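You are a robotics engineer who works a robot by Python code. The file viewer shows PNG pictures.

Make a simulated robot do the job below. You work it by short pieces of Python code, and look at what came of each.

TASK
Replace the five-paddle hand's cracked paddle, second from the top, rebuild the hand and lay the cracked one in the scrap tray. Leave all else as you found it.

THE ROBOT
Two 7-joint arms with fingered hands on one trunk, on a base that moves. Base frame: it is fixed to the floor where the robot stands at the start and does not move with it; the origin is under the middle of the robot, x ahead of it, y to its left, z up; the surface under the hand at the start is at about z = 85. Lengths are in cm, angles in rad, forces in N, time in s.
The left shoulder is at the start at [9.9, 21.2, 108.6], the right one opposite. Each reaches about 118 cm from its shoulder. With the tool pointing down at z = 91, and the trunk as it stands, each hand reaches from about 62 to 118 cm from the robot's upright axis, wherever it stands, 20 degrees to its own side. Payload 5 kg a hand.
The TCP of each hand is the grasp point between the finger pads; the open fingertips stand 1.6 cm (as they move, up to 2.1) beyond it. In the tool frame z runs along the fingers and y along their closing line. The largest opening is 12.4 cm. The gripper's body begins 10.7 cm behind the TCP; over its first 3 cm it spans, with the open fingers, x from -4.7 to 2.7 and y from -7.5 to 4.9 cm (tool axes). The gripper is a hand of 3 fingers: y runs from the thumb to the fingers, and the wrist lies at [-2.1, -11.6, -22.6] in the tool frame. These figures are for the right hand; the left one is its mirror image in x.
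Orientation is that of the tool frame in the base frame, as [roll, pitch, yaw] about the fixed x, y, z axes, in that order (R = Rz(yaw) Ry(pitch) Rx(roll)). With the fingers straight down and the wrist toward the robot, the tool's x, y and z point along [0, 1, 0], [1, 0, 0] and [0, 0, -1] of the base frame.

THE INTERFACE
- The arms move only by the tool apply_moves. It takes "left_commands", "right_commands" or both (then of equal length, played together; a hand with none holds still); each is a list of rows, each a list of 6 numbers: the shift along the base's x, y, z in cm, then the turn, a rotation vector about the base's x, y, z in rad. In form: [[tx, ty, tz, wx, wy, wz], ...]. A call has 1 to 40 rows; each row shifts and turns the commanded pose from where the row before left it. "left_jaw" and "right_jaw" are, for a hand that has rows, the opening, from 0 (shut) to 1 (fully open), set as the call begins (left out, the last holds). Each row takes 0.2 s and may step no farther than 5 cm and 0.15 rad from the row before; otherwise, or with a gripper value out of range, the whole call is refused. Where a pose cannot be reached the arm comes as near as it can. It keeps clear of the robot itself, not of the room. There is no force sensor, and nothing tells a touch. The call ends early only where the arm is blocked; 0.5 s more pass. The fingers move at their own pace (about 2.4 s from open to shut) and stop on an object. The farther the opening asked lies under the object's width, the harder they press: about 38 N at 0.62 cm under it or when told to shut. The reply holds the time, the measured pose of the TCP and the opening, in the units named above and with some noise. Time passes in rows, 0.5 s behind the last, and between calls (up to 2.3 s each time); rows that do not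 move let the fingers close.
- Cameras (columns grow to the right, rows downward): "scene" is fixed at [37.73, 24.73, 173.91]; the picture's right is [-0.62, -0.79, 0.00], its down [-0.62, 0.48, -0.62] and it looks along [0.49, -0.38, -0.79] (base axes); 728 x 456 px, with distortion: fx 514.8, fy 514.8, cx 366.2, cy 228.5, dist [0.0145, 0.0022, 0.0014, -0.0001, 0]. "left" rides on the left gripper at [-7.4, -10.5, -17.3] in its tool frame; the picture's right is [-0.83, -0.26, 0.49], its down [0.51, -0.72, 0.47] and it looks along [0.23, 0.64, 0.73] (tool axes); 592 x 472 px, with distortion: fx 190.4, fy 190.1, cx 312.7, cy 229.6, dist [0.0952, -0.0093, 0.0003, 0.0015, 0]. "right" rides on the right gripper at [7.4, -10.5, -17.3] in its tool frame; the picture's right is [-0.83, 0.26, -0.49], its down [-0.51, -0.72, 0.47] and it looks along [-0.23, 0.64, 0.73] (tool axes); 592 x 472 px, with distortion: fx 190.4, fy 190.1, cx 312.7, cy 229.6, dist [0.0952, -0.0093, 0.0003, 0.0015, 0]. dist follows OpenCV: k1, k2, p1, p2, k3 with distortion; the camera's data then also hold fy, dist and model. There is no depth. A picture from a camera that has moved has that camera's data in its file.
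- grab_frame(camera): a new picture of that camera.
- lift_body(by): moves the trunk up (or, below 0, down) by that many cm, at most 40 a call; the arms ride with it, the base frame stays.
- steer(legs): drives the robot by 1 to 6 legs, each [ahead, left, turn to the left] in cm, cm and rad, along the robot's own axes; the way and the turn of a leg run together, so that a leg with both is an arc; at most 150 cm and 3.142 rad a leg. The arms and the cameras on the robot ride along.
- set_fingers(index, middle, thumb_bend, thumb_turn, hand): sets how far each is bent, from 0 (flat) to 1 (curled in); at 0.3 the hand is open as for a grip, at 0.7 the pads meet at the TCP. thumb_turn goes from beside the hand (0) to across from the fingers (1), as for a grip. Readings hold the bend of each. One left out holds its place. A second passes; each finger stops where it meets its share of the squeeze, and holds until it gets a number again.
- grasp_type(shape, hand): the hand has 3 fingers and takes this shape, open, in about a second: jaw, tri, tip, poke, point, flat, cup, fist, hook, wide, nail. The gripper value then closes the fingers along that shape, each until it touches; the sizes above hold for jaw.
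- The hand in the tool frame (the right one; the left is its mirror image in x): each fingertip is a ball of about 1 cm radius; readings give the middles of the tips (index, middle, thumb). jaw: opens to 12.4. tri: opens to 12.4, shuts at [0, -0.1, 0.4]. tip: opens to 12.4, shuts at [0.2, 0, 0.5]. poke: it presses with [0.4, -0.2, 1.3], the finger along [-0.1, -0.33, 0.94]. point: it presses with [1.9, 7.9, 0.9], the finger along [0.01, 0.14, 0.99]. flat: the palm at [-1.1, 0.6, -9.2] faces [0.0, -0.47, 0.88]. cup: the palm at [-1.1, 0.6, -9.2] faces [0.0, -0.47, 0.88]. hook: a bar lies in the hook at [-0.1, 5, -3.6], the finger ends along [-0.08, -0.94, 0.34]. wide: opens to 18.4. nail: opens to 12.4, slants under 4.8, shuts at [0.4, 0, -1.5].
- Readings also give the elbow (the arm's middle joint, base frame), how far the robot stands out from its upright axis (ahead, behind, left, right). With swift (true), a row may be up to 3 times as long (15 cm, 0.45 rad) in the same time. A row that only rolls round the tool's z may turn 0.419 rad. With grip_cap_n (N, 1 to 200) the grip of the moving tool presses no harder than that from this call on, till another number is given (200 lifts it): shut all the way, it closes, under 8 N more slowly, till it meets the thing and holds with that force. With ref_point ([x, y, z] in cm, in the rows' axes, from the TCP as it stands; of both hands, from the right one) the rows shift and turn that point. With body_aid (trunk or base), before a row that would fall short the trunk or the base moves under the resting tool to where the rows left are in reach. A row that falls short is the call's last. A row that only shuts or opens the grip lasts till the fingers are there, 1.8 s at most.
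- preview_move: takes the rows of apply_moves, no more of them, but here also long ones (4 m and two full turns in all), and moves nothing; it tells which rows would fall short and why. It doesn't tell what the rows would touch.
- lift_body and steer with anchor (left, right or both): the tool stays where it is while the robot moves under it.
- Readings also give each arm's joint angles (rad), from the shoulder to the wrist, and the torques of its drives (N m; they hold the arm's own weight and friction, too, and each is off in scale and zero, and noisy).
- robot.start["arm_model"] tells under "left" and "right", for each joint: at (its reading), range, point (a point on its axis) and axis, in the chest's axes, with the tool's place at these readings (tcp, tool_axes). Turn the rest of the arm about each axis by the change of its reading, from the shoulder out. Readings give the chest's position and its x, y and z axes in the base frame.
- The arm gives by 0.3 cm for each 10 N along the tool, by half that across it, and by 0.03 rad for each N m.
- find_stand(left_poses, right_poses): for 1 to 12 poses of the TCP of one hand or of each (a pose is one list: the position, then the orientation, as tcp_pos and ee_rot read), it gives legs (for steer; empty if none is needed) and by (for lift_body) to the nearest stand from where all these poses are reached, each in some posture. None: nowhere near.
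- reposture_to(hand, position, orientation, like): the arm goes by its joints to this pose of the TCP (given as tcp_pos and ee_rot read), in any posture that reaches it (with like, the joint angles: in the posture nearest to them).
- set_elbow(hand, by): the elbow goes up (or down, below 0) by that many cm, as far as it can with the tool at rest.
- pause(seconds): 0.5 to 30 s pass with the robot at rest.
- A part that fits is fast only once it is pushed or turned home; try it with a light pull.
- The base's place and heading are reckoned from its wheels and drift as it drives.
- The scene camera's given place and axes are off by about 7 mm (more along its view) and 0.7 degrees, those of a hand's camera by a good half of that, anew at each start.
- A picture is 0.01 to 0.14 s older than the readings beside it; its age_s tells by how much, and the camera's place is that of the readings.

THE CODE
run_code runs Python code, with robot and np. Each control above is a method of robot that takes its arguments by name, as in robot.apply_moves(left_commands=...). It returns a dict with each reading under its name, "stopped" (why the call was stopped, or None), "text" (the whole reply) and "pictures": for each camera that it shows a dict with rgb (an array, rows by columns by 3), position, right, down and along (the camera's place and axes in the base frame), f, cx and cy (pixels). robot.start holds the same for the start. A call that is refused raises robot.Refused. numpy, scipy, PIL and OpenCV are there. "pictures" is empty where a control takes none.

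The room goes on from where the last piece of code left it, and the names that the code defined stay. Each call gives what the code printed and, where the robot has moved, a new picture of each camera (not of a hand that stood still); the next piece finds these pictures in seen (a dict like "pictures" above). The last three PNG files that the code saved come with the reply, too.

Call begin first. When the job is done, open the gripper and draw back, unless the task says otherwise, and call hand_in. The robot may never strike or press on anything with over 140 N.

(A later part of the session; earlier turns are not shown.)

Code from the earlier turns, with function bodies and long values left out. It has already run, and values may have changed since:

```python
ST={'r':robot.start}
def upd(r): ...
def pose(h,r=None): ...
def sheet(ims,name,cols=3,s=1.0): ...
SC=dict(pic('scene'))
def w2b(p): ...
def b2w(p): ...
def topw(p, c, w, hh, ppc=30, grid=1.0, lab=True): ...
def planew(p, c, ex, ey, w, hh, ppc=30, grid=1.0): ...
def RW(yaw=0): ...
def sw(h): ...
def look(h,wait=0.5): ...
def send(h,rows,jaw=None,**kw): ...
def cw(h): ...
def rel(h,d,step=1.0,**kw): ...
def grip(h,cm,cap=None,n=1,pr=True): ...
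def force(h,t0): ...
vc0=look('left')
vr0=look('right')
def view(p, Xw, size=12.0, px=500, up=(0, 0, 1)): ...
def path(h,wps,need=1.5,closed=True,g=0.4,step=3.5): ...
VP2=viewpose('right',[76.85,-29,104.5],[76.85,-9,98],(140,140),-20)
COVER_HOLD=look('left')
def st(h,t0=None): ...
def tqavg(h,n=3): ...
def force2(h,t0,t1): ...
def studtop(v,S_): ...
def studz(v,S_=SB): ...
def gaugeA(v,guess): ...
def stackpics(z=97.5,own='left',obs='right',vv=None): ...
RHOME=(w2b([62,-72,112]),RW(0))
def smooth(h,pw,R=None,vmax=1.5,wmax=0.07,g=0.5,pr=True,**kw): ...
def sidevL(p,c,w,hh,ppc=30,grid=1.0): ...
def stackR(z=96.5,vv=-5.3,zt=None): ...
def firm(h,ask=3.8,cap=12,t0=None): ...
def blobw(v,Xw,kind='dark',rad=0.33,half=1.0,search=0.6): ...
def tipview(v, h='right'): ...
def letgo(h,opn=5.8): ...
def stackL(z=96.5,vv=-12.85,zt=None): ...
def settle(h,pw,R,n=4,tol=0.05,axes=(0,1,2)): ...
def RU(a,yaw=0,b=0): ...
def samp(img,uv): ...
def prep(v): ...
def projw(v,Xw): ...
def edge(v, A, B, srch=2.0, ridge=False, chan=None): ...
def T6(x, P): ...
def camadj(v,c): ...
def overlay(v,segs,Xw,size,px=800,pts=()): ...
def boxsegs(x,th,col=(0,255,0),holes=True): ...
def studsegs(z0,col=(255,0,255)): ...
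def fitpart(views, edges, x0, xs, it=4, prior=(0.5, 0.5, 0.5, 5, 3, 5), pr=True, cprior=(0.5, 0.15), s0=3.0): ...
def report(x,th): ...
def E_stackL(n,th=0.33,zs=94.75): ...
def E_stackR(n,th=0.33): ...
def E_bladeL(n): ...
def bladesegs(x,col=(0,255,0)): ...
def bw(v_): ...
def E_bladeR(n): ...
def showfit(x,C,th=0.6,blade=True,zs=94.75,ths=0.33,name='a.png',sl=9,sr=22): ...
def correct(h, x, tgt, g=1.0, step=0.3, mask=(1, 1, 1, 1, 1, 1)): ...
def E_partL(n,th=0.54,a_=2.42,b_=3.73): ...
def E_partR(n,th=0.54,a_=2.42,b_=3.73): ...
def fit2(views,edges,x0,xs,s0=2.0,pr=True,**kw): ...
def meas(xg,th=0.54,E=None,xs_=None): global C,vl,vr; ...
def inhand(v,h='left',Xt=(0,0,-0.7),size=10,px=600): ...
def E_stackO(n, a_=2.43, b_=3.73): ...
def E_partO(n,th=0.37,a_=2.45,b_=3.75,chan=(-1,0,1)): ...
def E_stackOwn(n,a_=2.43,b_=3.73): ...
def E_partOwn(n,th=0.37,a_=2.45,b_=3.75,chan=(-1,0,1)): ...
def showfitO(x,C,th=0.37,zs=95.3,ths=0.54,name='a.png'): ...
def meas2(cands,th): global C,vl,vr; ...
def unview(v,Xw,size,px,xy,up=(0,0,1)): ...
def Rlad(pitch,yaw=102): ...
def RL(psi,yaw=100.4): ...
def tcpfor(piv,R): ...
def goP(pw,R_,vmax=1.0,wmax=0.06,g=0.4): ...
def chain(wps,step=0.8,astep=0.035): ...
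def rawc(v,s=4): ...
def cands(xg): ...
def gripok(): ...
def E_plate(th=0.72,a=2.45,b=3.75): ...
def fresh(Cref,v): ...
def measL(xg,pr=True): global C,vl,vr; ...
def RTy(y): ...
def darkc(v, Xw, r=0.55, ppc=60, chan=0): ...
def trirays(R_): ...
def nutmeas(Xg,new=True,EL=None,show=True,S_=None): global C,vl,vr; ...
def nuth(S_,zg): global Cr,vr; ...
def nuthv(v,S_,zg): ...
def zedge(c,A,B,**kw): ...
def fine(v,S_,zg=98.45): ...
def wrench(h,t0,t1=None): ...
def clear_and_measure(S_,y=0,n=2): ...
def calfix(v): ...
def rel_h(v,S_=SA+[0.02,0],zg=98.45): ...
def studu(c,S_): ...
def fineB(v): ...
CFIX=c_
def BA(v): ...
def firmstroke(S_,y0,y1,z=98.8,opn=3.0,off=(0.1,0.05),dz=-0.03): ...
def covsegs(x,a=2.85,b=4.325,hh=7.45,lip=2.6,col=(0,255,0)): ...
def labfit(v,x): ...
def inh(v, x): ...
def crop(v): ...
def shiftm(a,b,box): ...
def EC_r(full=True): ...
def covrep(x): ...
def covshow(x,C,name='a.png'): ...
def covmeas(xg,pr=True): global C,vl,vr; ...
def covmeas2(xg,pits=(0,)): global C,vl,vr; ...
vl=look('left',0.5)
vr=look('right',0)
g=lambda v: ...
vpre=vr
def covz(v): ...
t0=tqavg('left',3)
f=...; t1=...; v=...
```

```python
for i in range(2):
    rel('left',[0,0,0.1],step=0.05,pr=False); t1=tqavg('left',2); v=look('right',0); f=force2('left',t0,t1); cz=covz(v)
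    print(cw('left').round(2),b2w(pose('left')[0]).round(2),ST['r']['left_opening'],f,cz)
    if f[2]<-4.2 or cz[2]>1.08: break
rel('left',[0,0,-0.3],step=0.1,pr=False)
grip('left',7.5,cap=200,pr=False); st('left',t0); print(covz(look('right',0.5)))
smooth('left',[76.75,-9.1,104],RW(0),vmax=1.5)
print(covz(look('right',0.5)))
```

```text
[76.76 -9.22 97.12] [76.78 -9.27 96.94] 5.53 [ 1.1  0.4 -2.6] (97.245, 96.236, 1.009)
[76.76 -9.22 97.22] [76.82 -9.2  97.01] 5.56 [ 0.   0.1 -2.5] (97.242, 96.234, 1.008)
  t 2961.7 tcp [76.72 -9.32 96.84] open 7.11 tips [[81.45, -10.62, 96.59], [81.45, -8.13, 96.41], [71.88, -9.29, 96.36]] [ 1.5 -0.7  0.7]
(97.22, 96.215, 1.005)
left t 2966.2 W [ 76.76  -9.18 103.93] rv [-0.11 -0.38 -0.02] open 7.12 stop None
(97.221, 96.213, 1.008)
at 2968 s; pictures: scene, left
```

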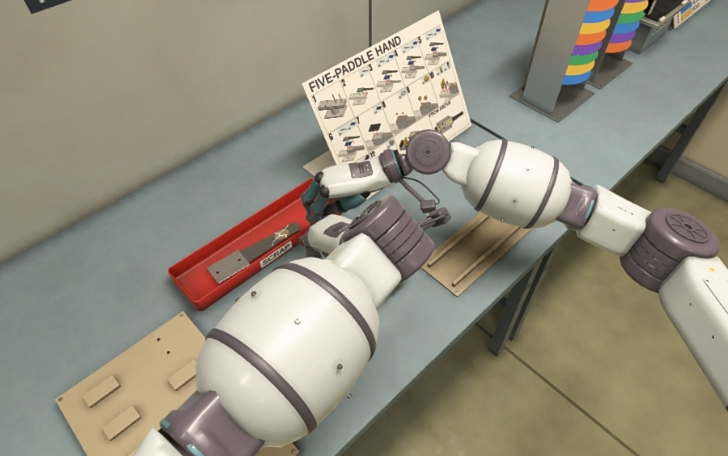

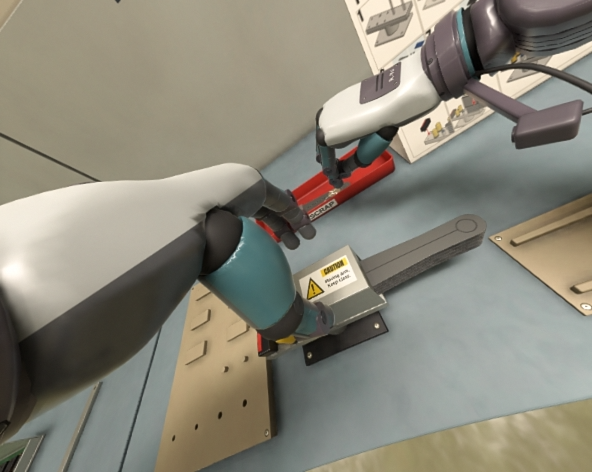

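```python
smooth('left',[76.72,-9.2,96.4],RTy(0),vmax=1.0); settle('left',[76.72,-9.2,96.4],RTy(0),n=2)
t0=tqavg('left',3); st('left',t0)
grip('left',4.9,cap=3,pr=False); send('left',[[0]*6]*2,grip_cap_n=5); send('left',[[0]*6]*2,grip_cap_n=8); t1=tqavg('left',2); st('left'); print(force2('left',t0,t1),covz(look('right',0)))
for i in range(6):
    rel('left',[0,0,0.12],step=0.06,pr=False); t1=tqavg('left',2); v=look('right',0); f=force2('left',t0,t1); cz=covz(v)
    print(cw('left').round(2),b2w(pose('left')[0]).round(2),ST['r']['left_opening'],f,cz)
    if f[2]<-4.3 or cz[2]>1.08: break
rel('left',[0,0,-0.12*(i+1)*0.7],step=0.1,pr=False)
grip('left',7.5,cap=200,pr=False); st('left',t0); print(covz(look('right',0.5)))
smooth('left',[76.75,-9.1,103],RW(0),vmax=1.5)
print(covz(look('right',0.5)))
```

```text
left t 2973.3 W [76.78 -9.3  96.56] rv [-0.11 -1.47 -0.01] open 7.12 stop None
  t 2978.7 tcp [76.78 -9.28 96.39] open 7.12 tips [[81.5, -10.59, 96.11], [81.5, -8.1, 95.94], [71.93, -9.25, 95.94]] [ 1.3 -0.3  0.3]
  t 2983.4 tcp [76.72 -9.18 96.36] open 5.39 tips [[80.43, -10.4, 96.07], [80.46, -8.04, 95.99], [73.0, -9.17, 96.07]] 
[ 1.6 -0.9  0.2] (97.232, 96.229, 1.003)
[76.63 -9.17 96.5 ] [76.7  -9.15 96.37] 5.38 [ 2.6 -1.7 -0.4] (97.262, 96.259, 1.002)
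[76.63 -9.17 96.62] [76.72 -9.07 96.38] 5.36 [ 2.4 -2.6 -2.3] (97.273, 96.271, 1.002)
[76.63 -9.17 96.74] [76.71 -9.08 96.4 ] 5.38 [ 4.8 -2.7 -4.3] (97.285, 96.283, 1.002)
[76.63 -9.17 96.86] [76.72 -9.08 96.39] 5.38 [ 4.5 -1.2 -3.9] (97.288, 96.286, 1.002)
[76.63 -9.17 96.98] [76.73 -9.06 96.43] 5.38 [ 2.3 -1.7 -5.3] (97.299, 96.292, 1.007)
  t 3002.3 tcp [76.5  -9.07 96.45] open 7.32 tips [[81.22, -10.31, 96.13], [81.34, -7.86, 96.19], [71.67, -9.02, 96.01]] [ 1.6 -1.9  0.1]
(97.225, 96.224, 1.001)
left t 3006.6 W [ 76.68  -9.07 102.99] rv [0.06 0.09 0.04] open 7.33 stop None
(97.221, 96.212, 1.008)
at 3008 s; pictures: scene, left
```

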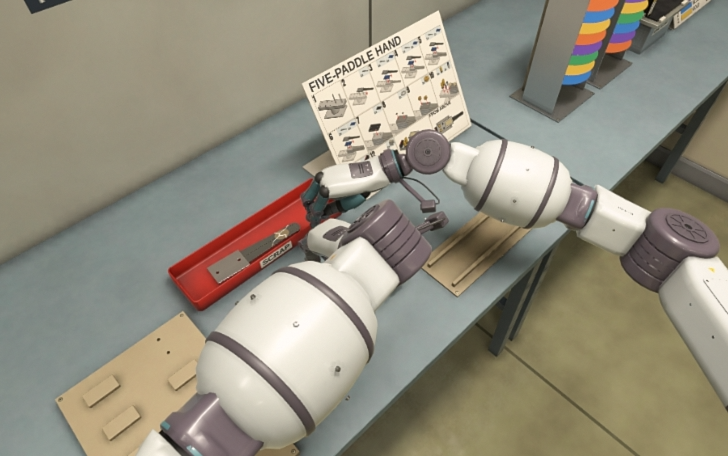

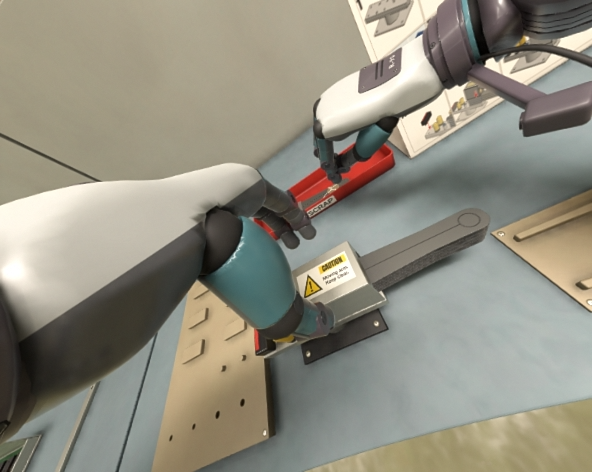

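```python
print(robot.start['left_tcp_pos'],robot.start['left_ee_rot'],robot.start['right_tcp_pos'],robot.start['right_ee_rot'], RHOME if not isinstance(RHOME,tuple) else b2w(RHOME[0]))
smooth('left',[76.0,-8,111],RW(0),vmax=2.5,g=0,pr=False)
ok=path('left',[(w2b([70,14,112]),RW(0))],closed=False); print(ok)
ok=path('right',[(VP2[0]+w2b([-3,-8,12]),VP2[1]),(w2b([72,-32,112]),RW(0))]); print(ok)
grip('left',12.4,cap=200,pr=False); grip('right',12.4,cap=200,pr=False); sw('left'); sw('right')
vs=look('scene'); vl=look('left',0); vr=look('right',0)
sheet([SC['rgb'],vs['rgb']],'a.png',2,1.25)
sheet([view(SC,[76.7,-10,94],42,900),view(vs,[76.7,-10,94],42,900)],'b.png',2)
```

```text
[72.05, 24.51, 111.75] [3.141, 0.001, 1.572] [64.46, -35.37, 114.01] [-3.141, 0.0, 1.572] [ 62. -72. 112.]
clear room 11.3 other arm 12.5
left t 3015.2 W [ 70.05  14.15 112.16] rv [0.06 0.09 0.04] open 7.33 stop None
True
clear room 7.1 other arm 26.2
right t 3021.7 W [ 71.89 -31.87 111.83] rv [-0.29 -0.21  0.04] open 0.0 stop None
True
left t 3025.5 W [ 70.16  13.96 112.04] rv [0.06 0.09 0.04] open 11.76 stop None
right t 3025.5 W [ 71.89 -31.87 111.83] rv [-0.29 -0.21  0.04] open 12.28 stop None
at 3028 s; pictures: scene, right, left, a.png, b.png
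```

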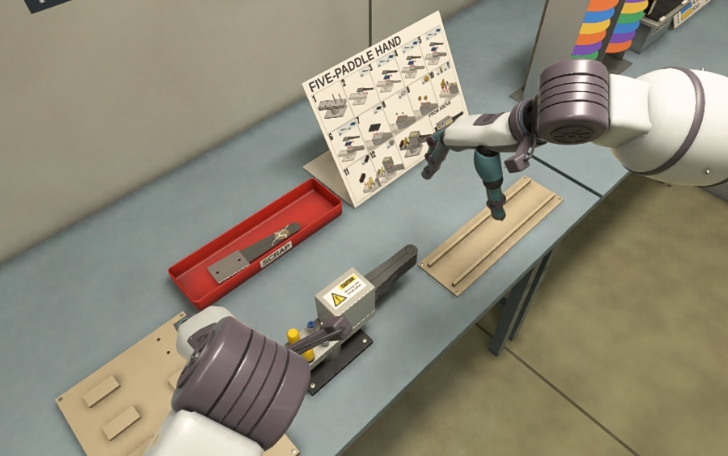

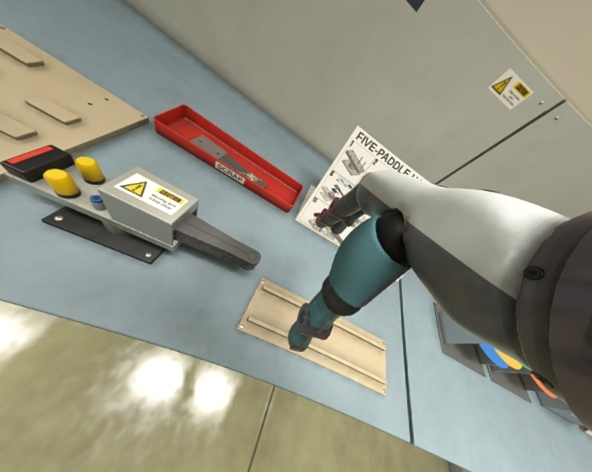

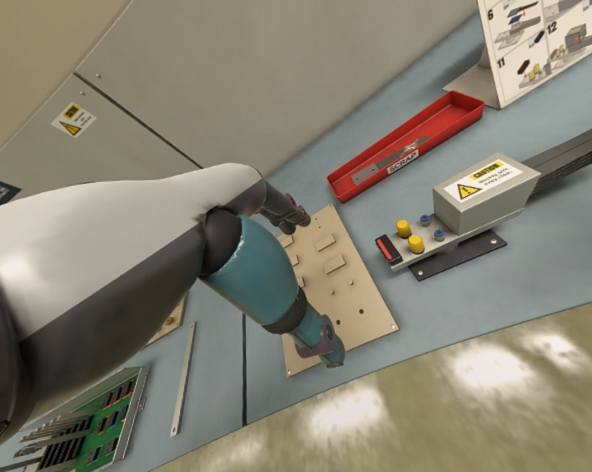

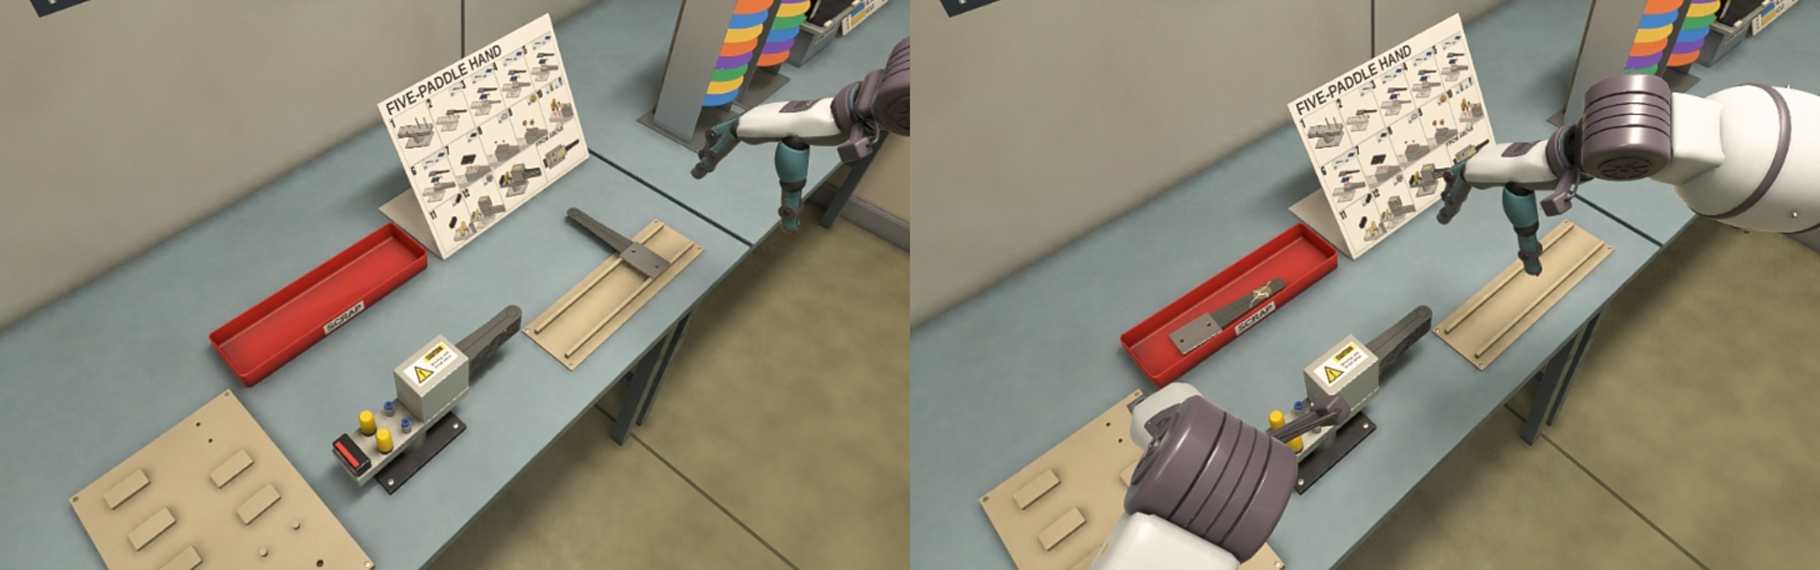

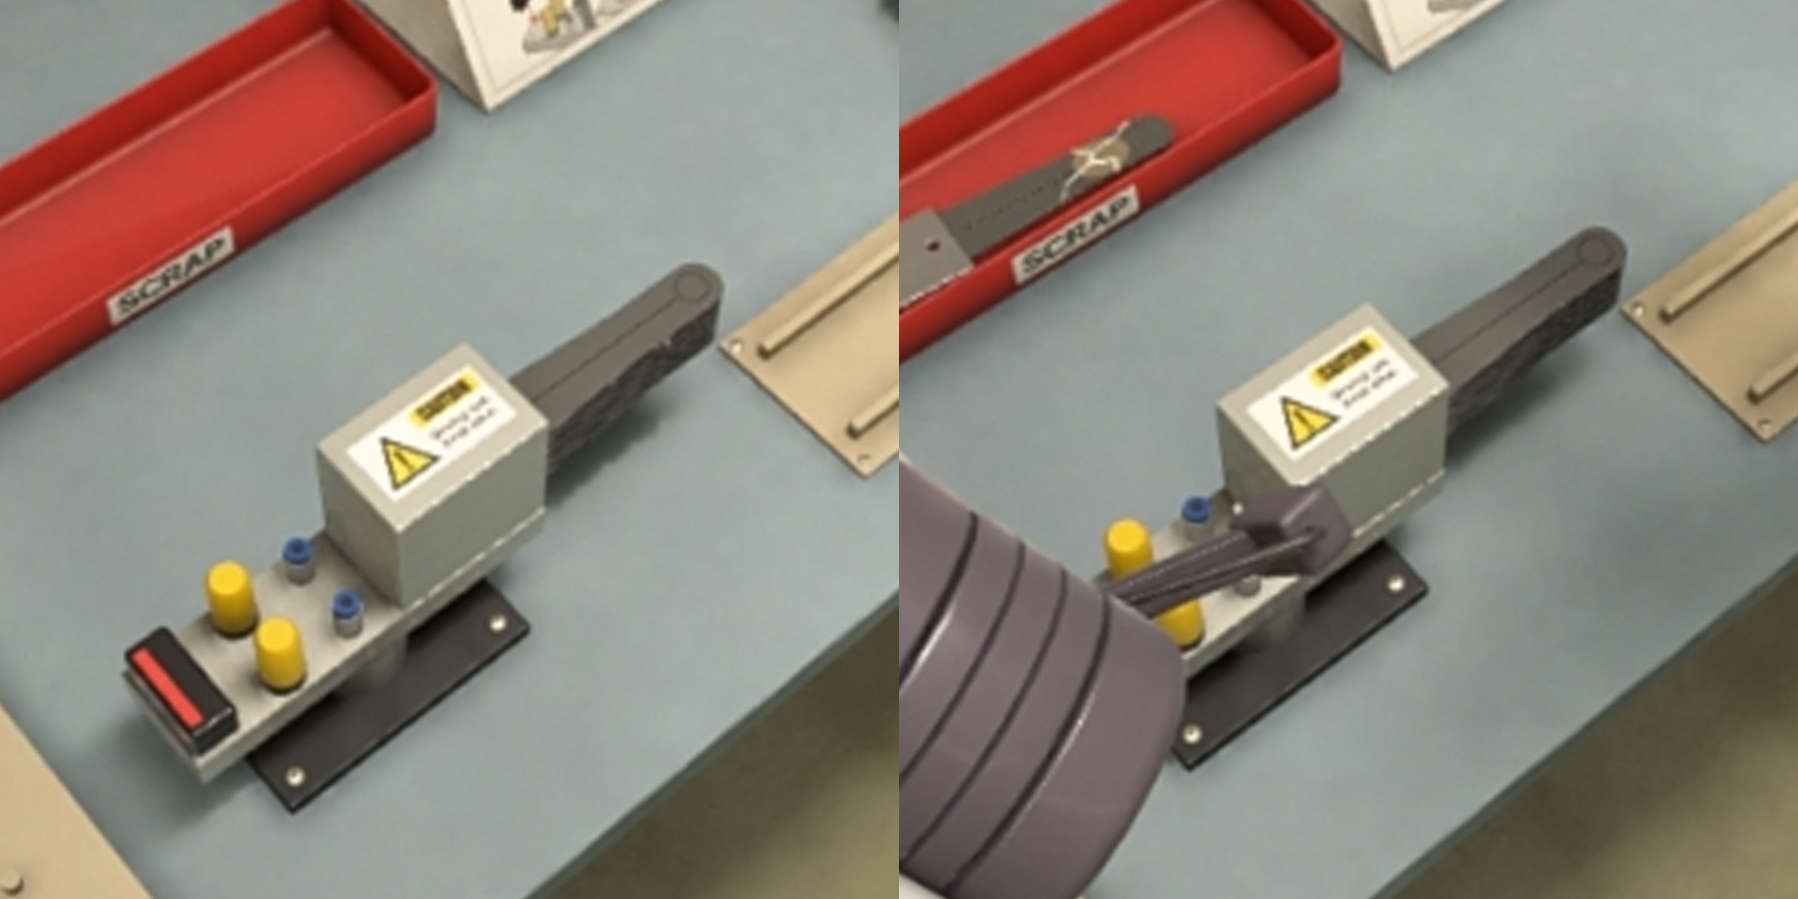

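```python
print(path('left',[(w2b([66,42,112]),RW(0))],closed=False))
print(path('right',[(w2b([62,-52,113]),RW(0))],closed=False))
upd(robot.pause(seconds=1.5))
vs=look('scene',0); vl=look('left',0); vr=look('right',0)
sheet([SC['rgb'],vs['rgb']],'a.png',2,1.25)
sheet([view(vr,[76.7,-17,94],22,900),view(vl,[80,24,87],40,900)],'b.png',2)
print(ST['r']['left_opening'],ST['r']['right_opening'])
```

```text
clear room 15.6 other arm 29.4
left t 3033.0 W [ 65.96  41.93 111.8 ] rv [-0.    0.03  0.04] open 11.76 stop None
True
clear room 14.5 other arm 56.5
right t 3036.5 W [ 62.01 -52.14 112.9 ] rv [-0.23  0.15  0.16] open 12.28 stop None
True
11.76 12.28
at 3040 s; pictures: scene, right, left, a.png, b.png
```

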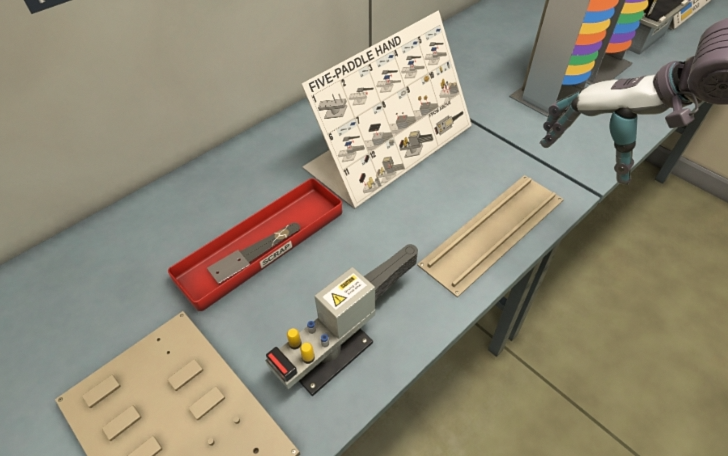

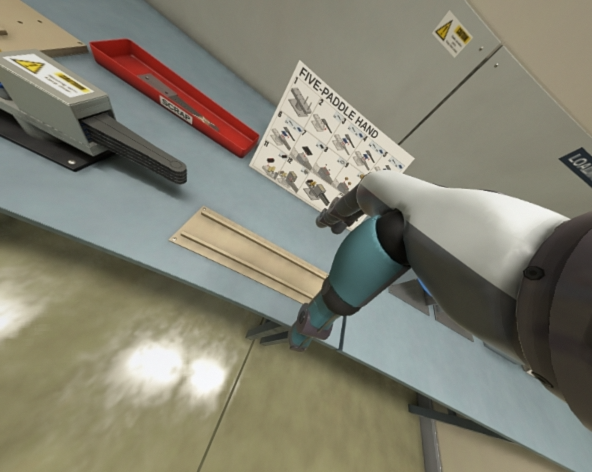

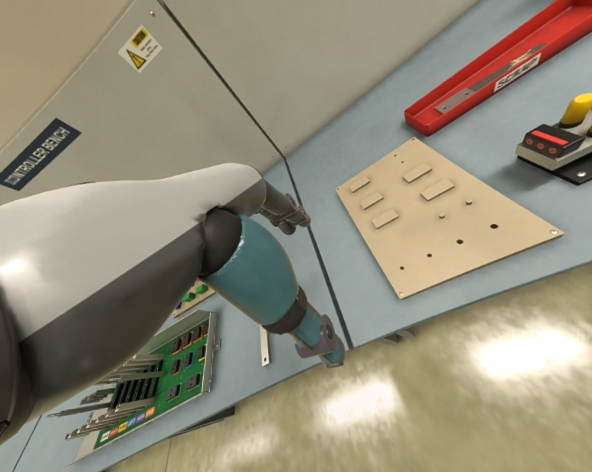

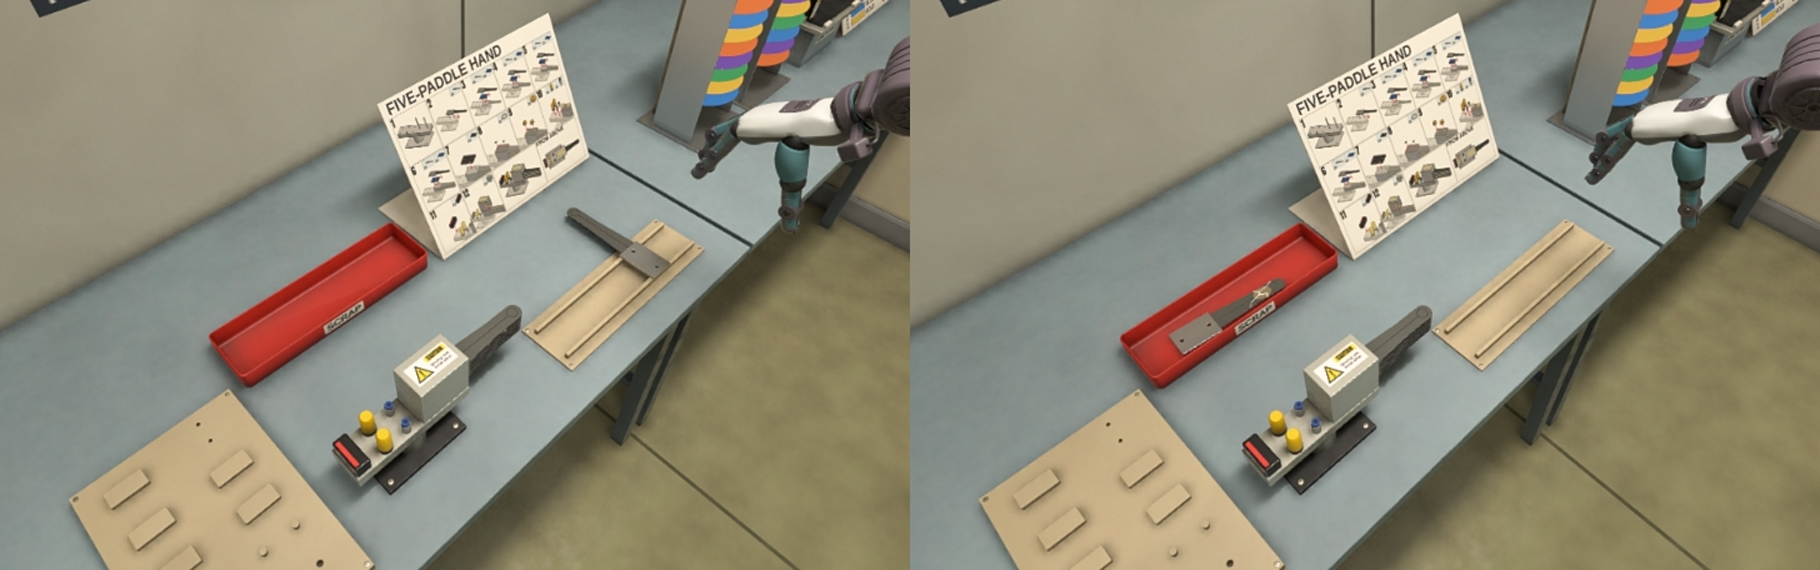

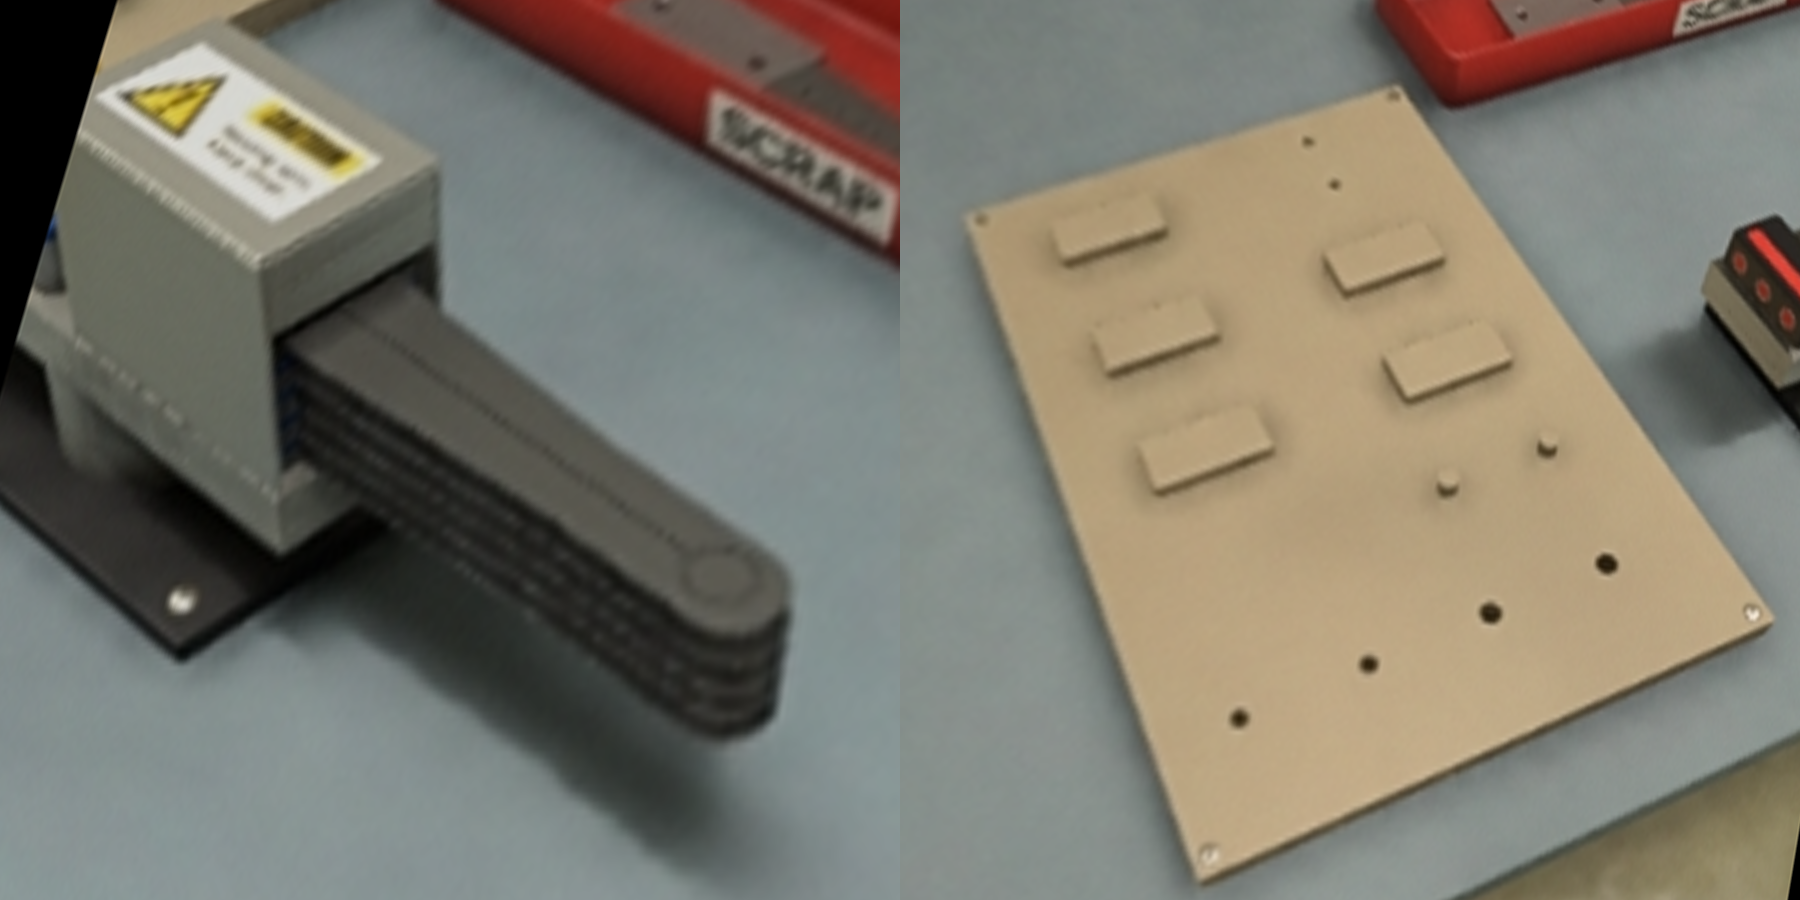

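Request:
hand_in()

```text
Handed in.
```

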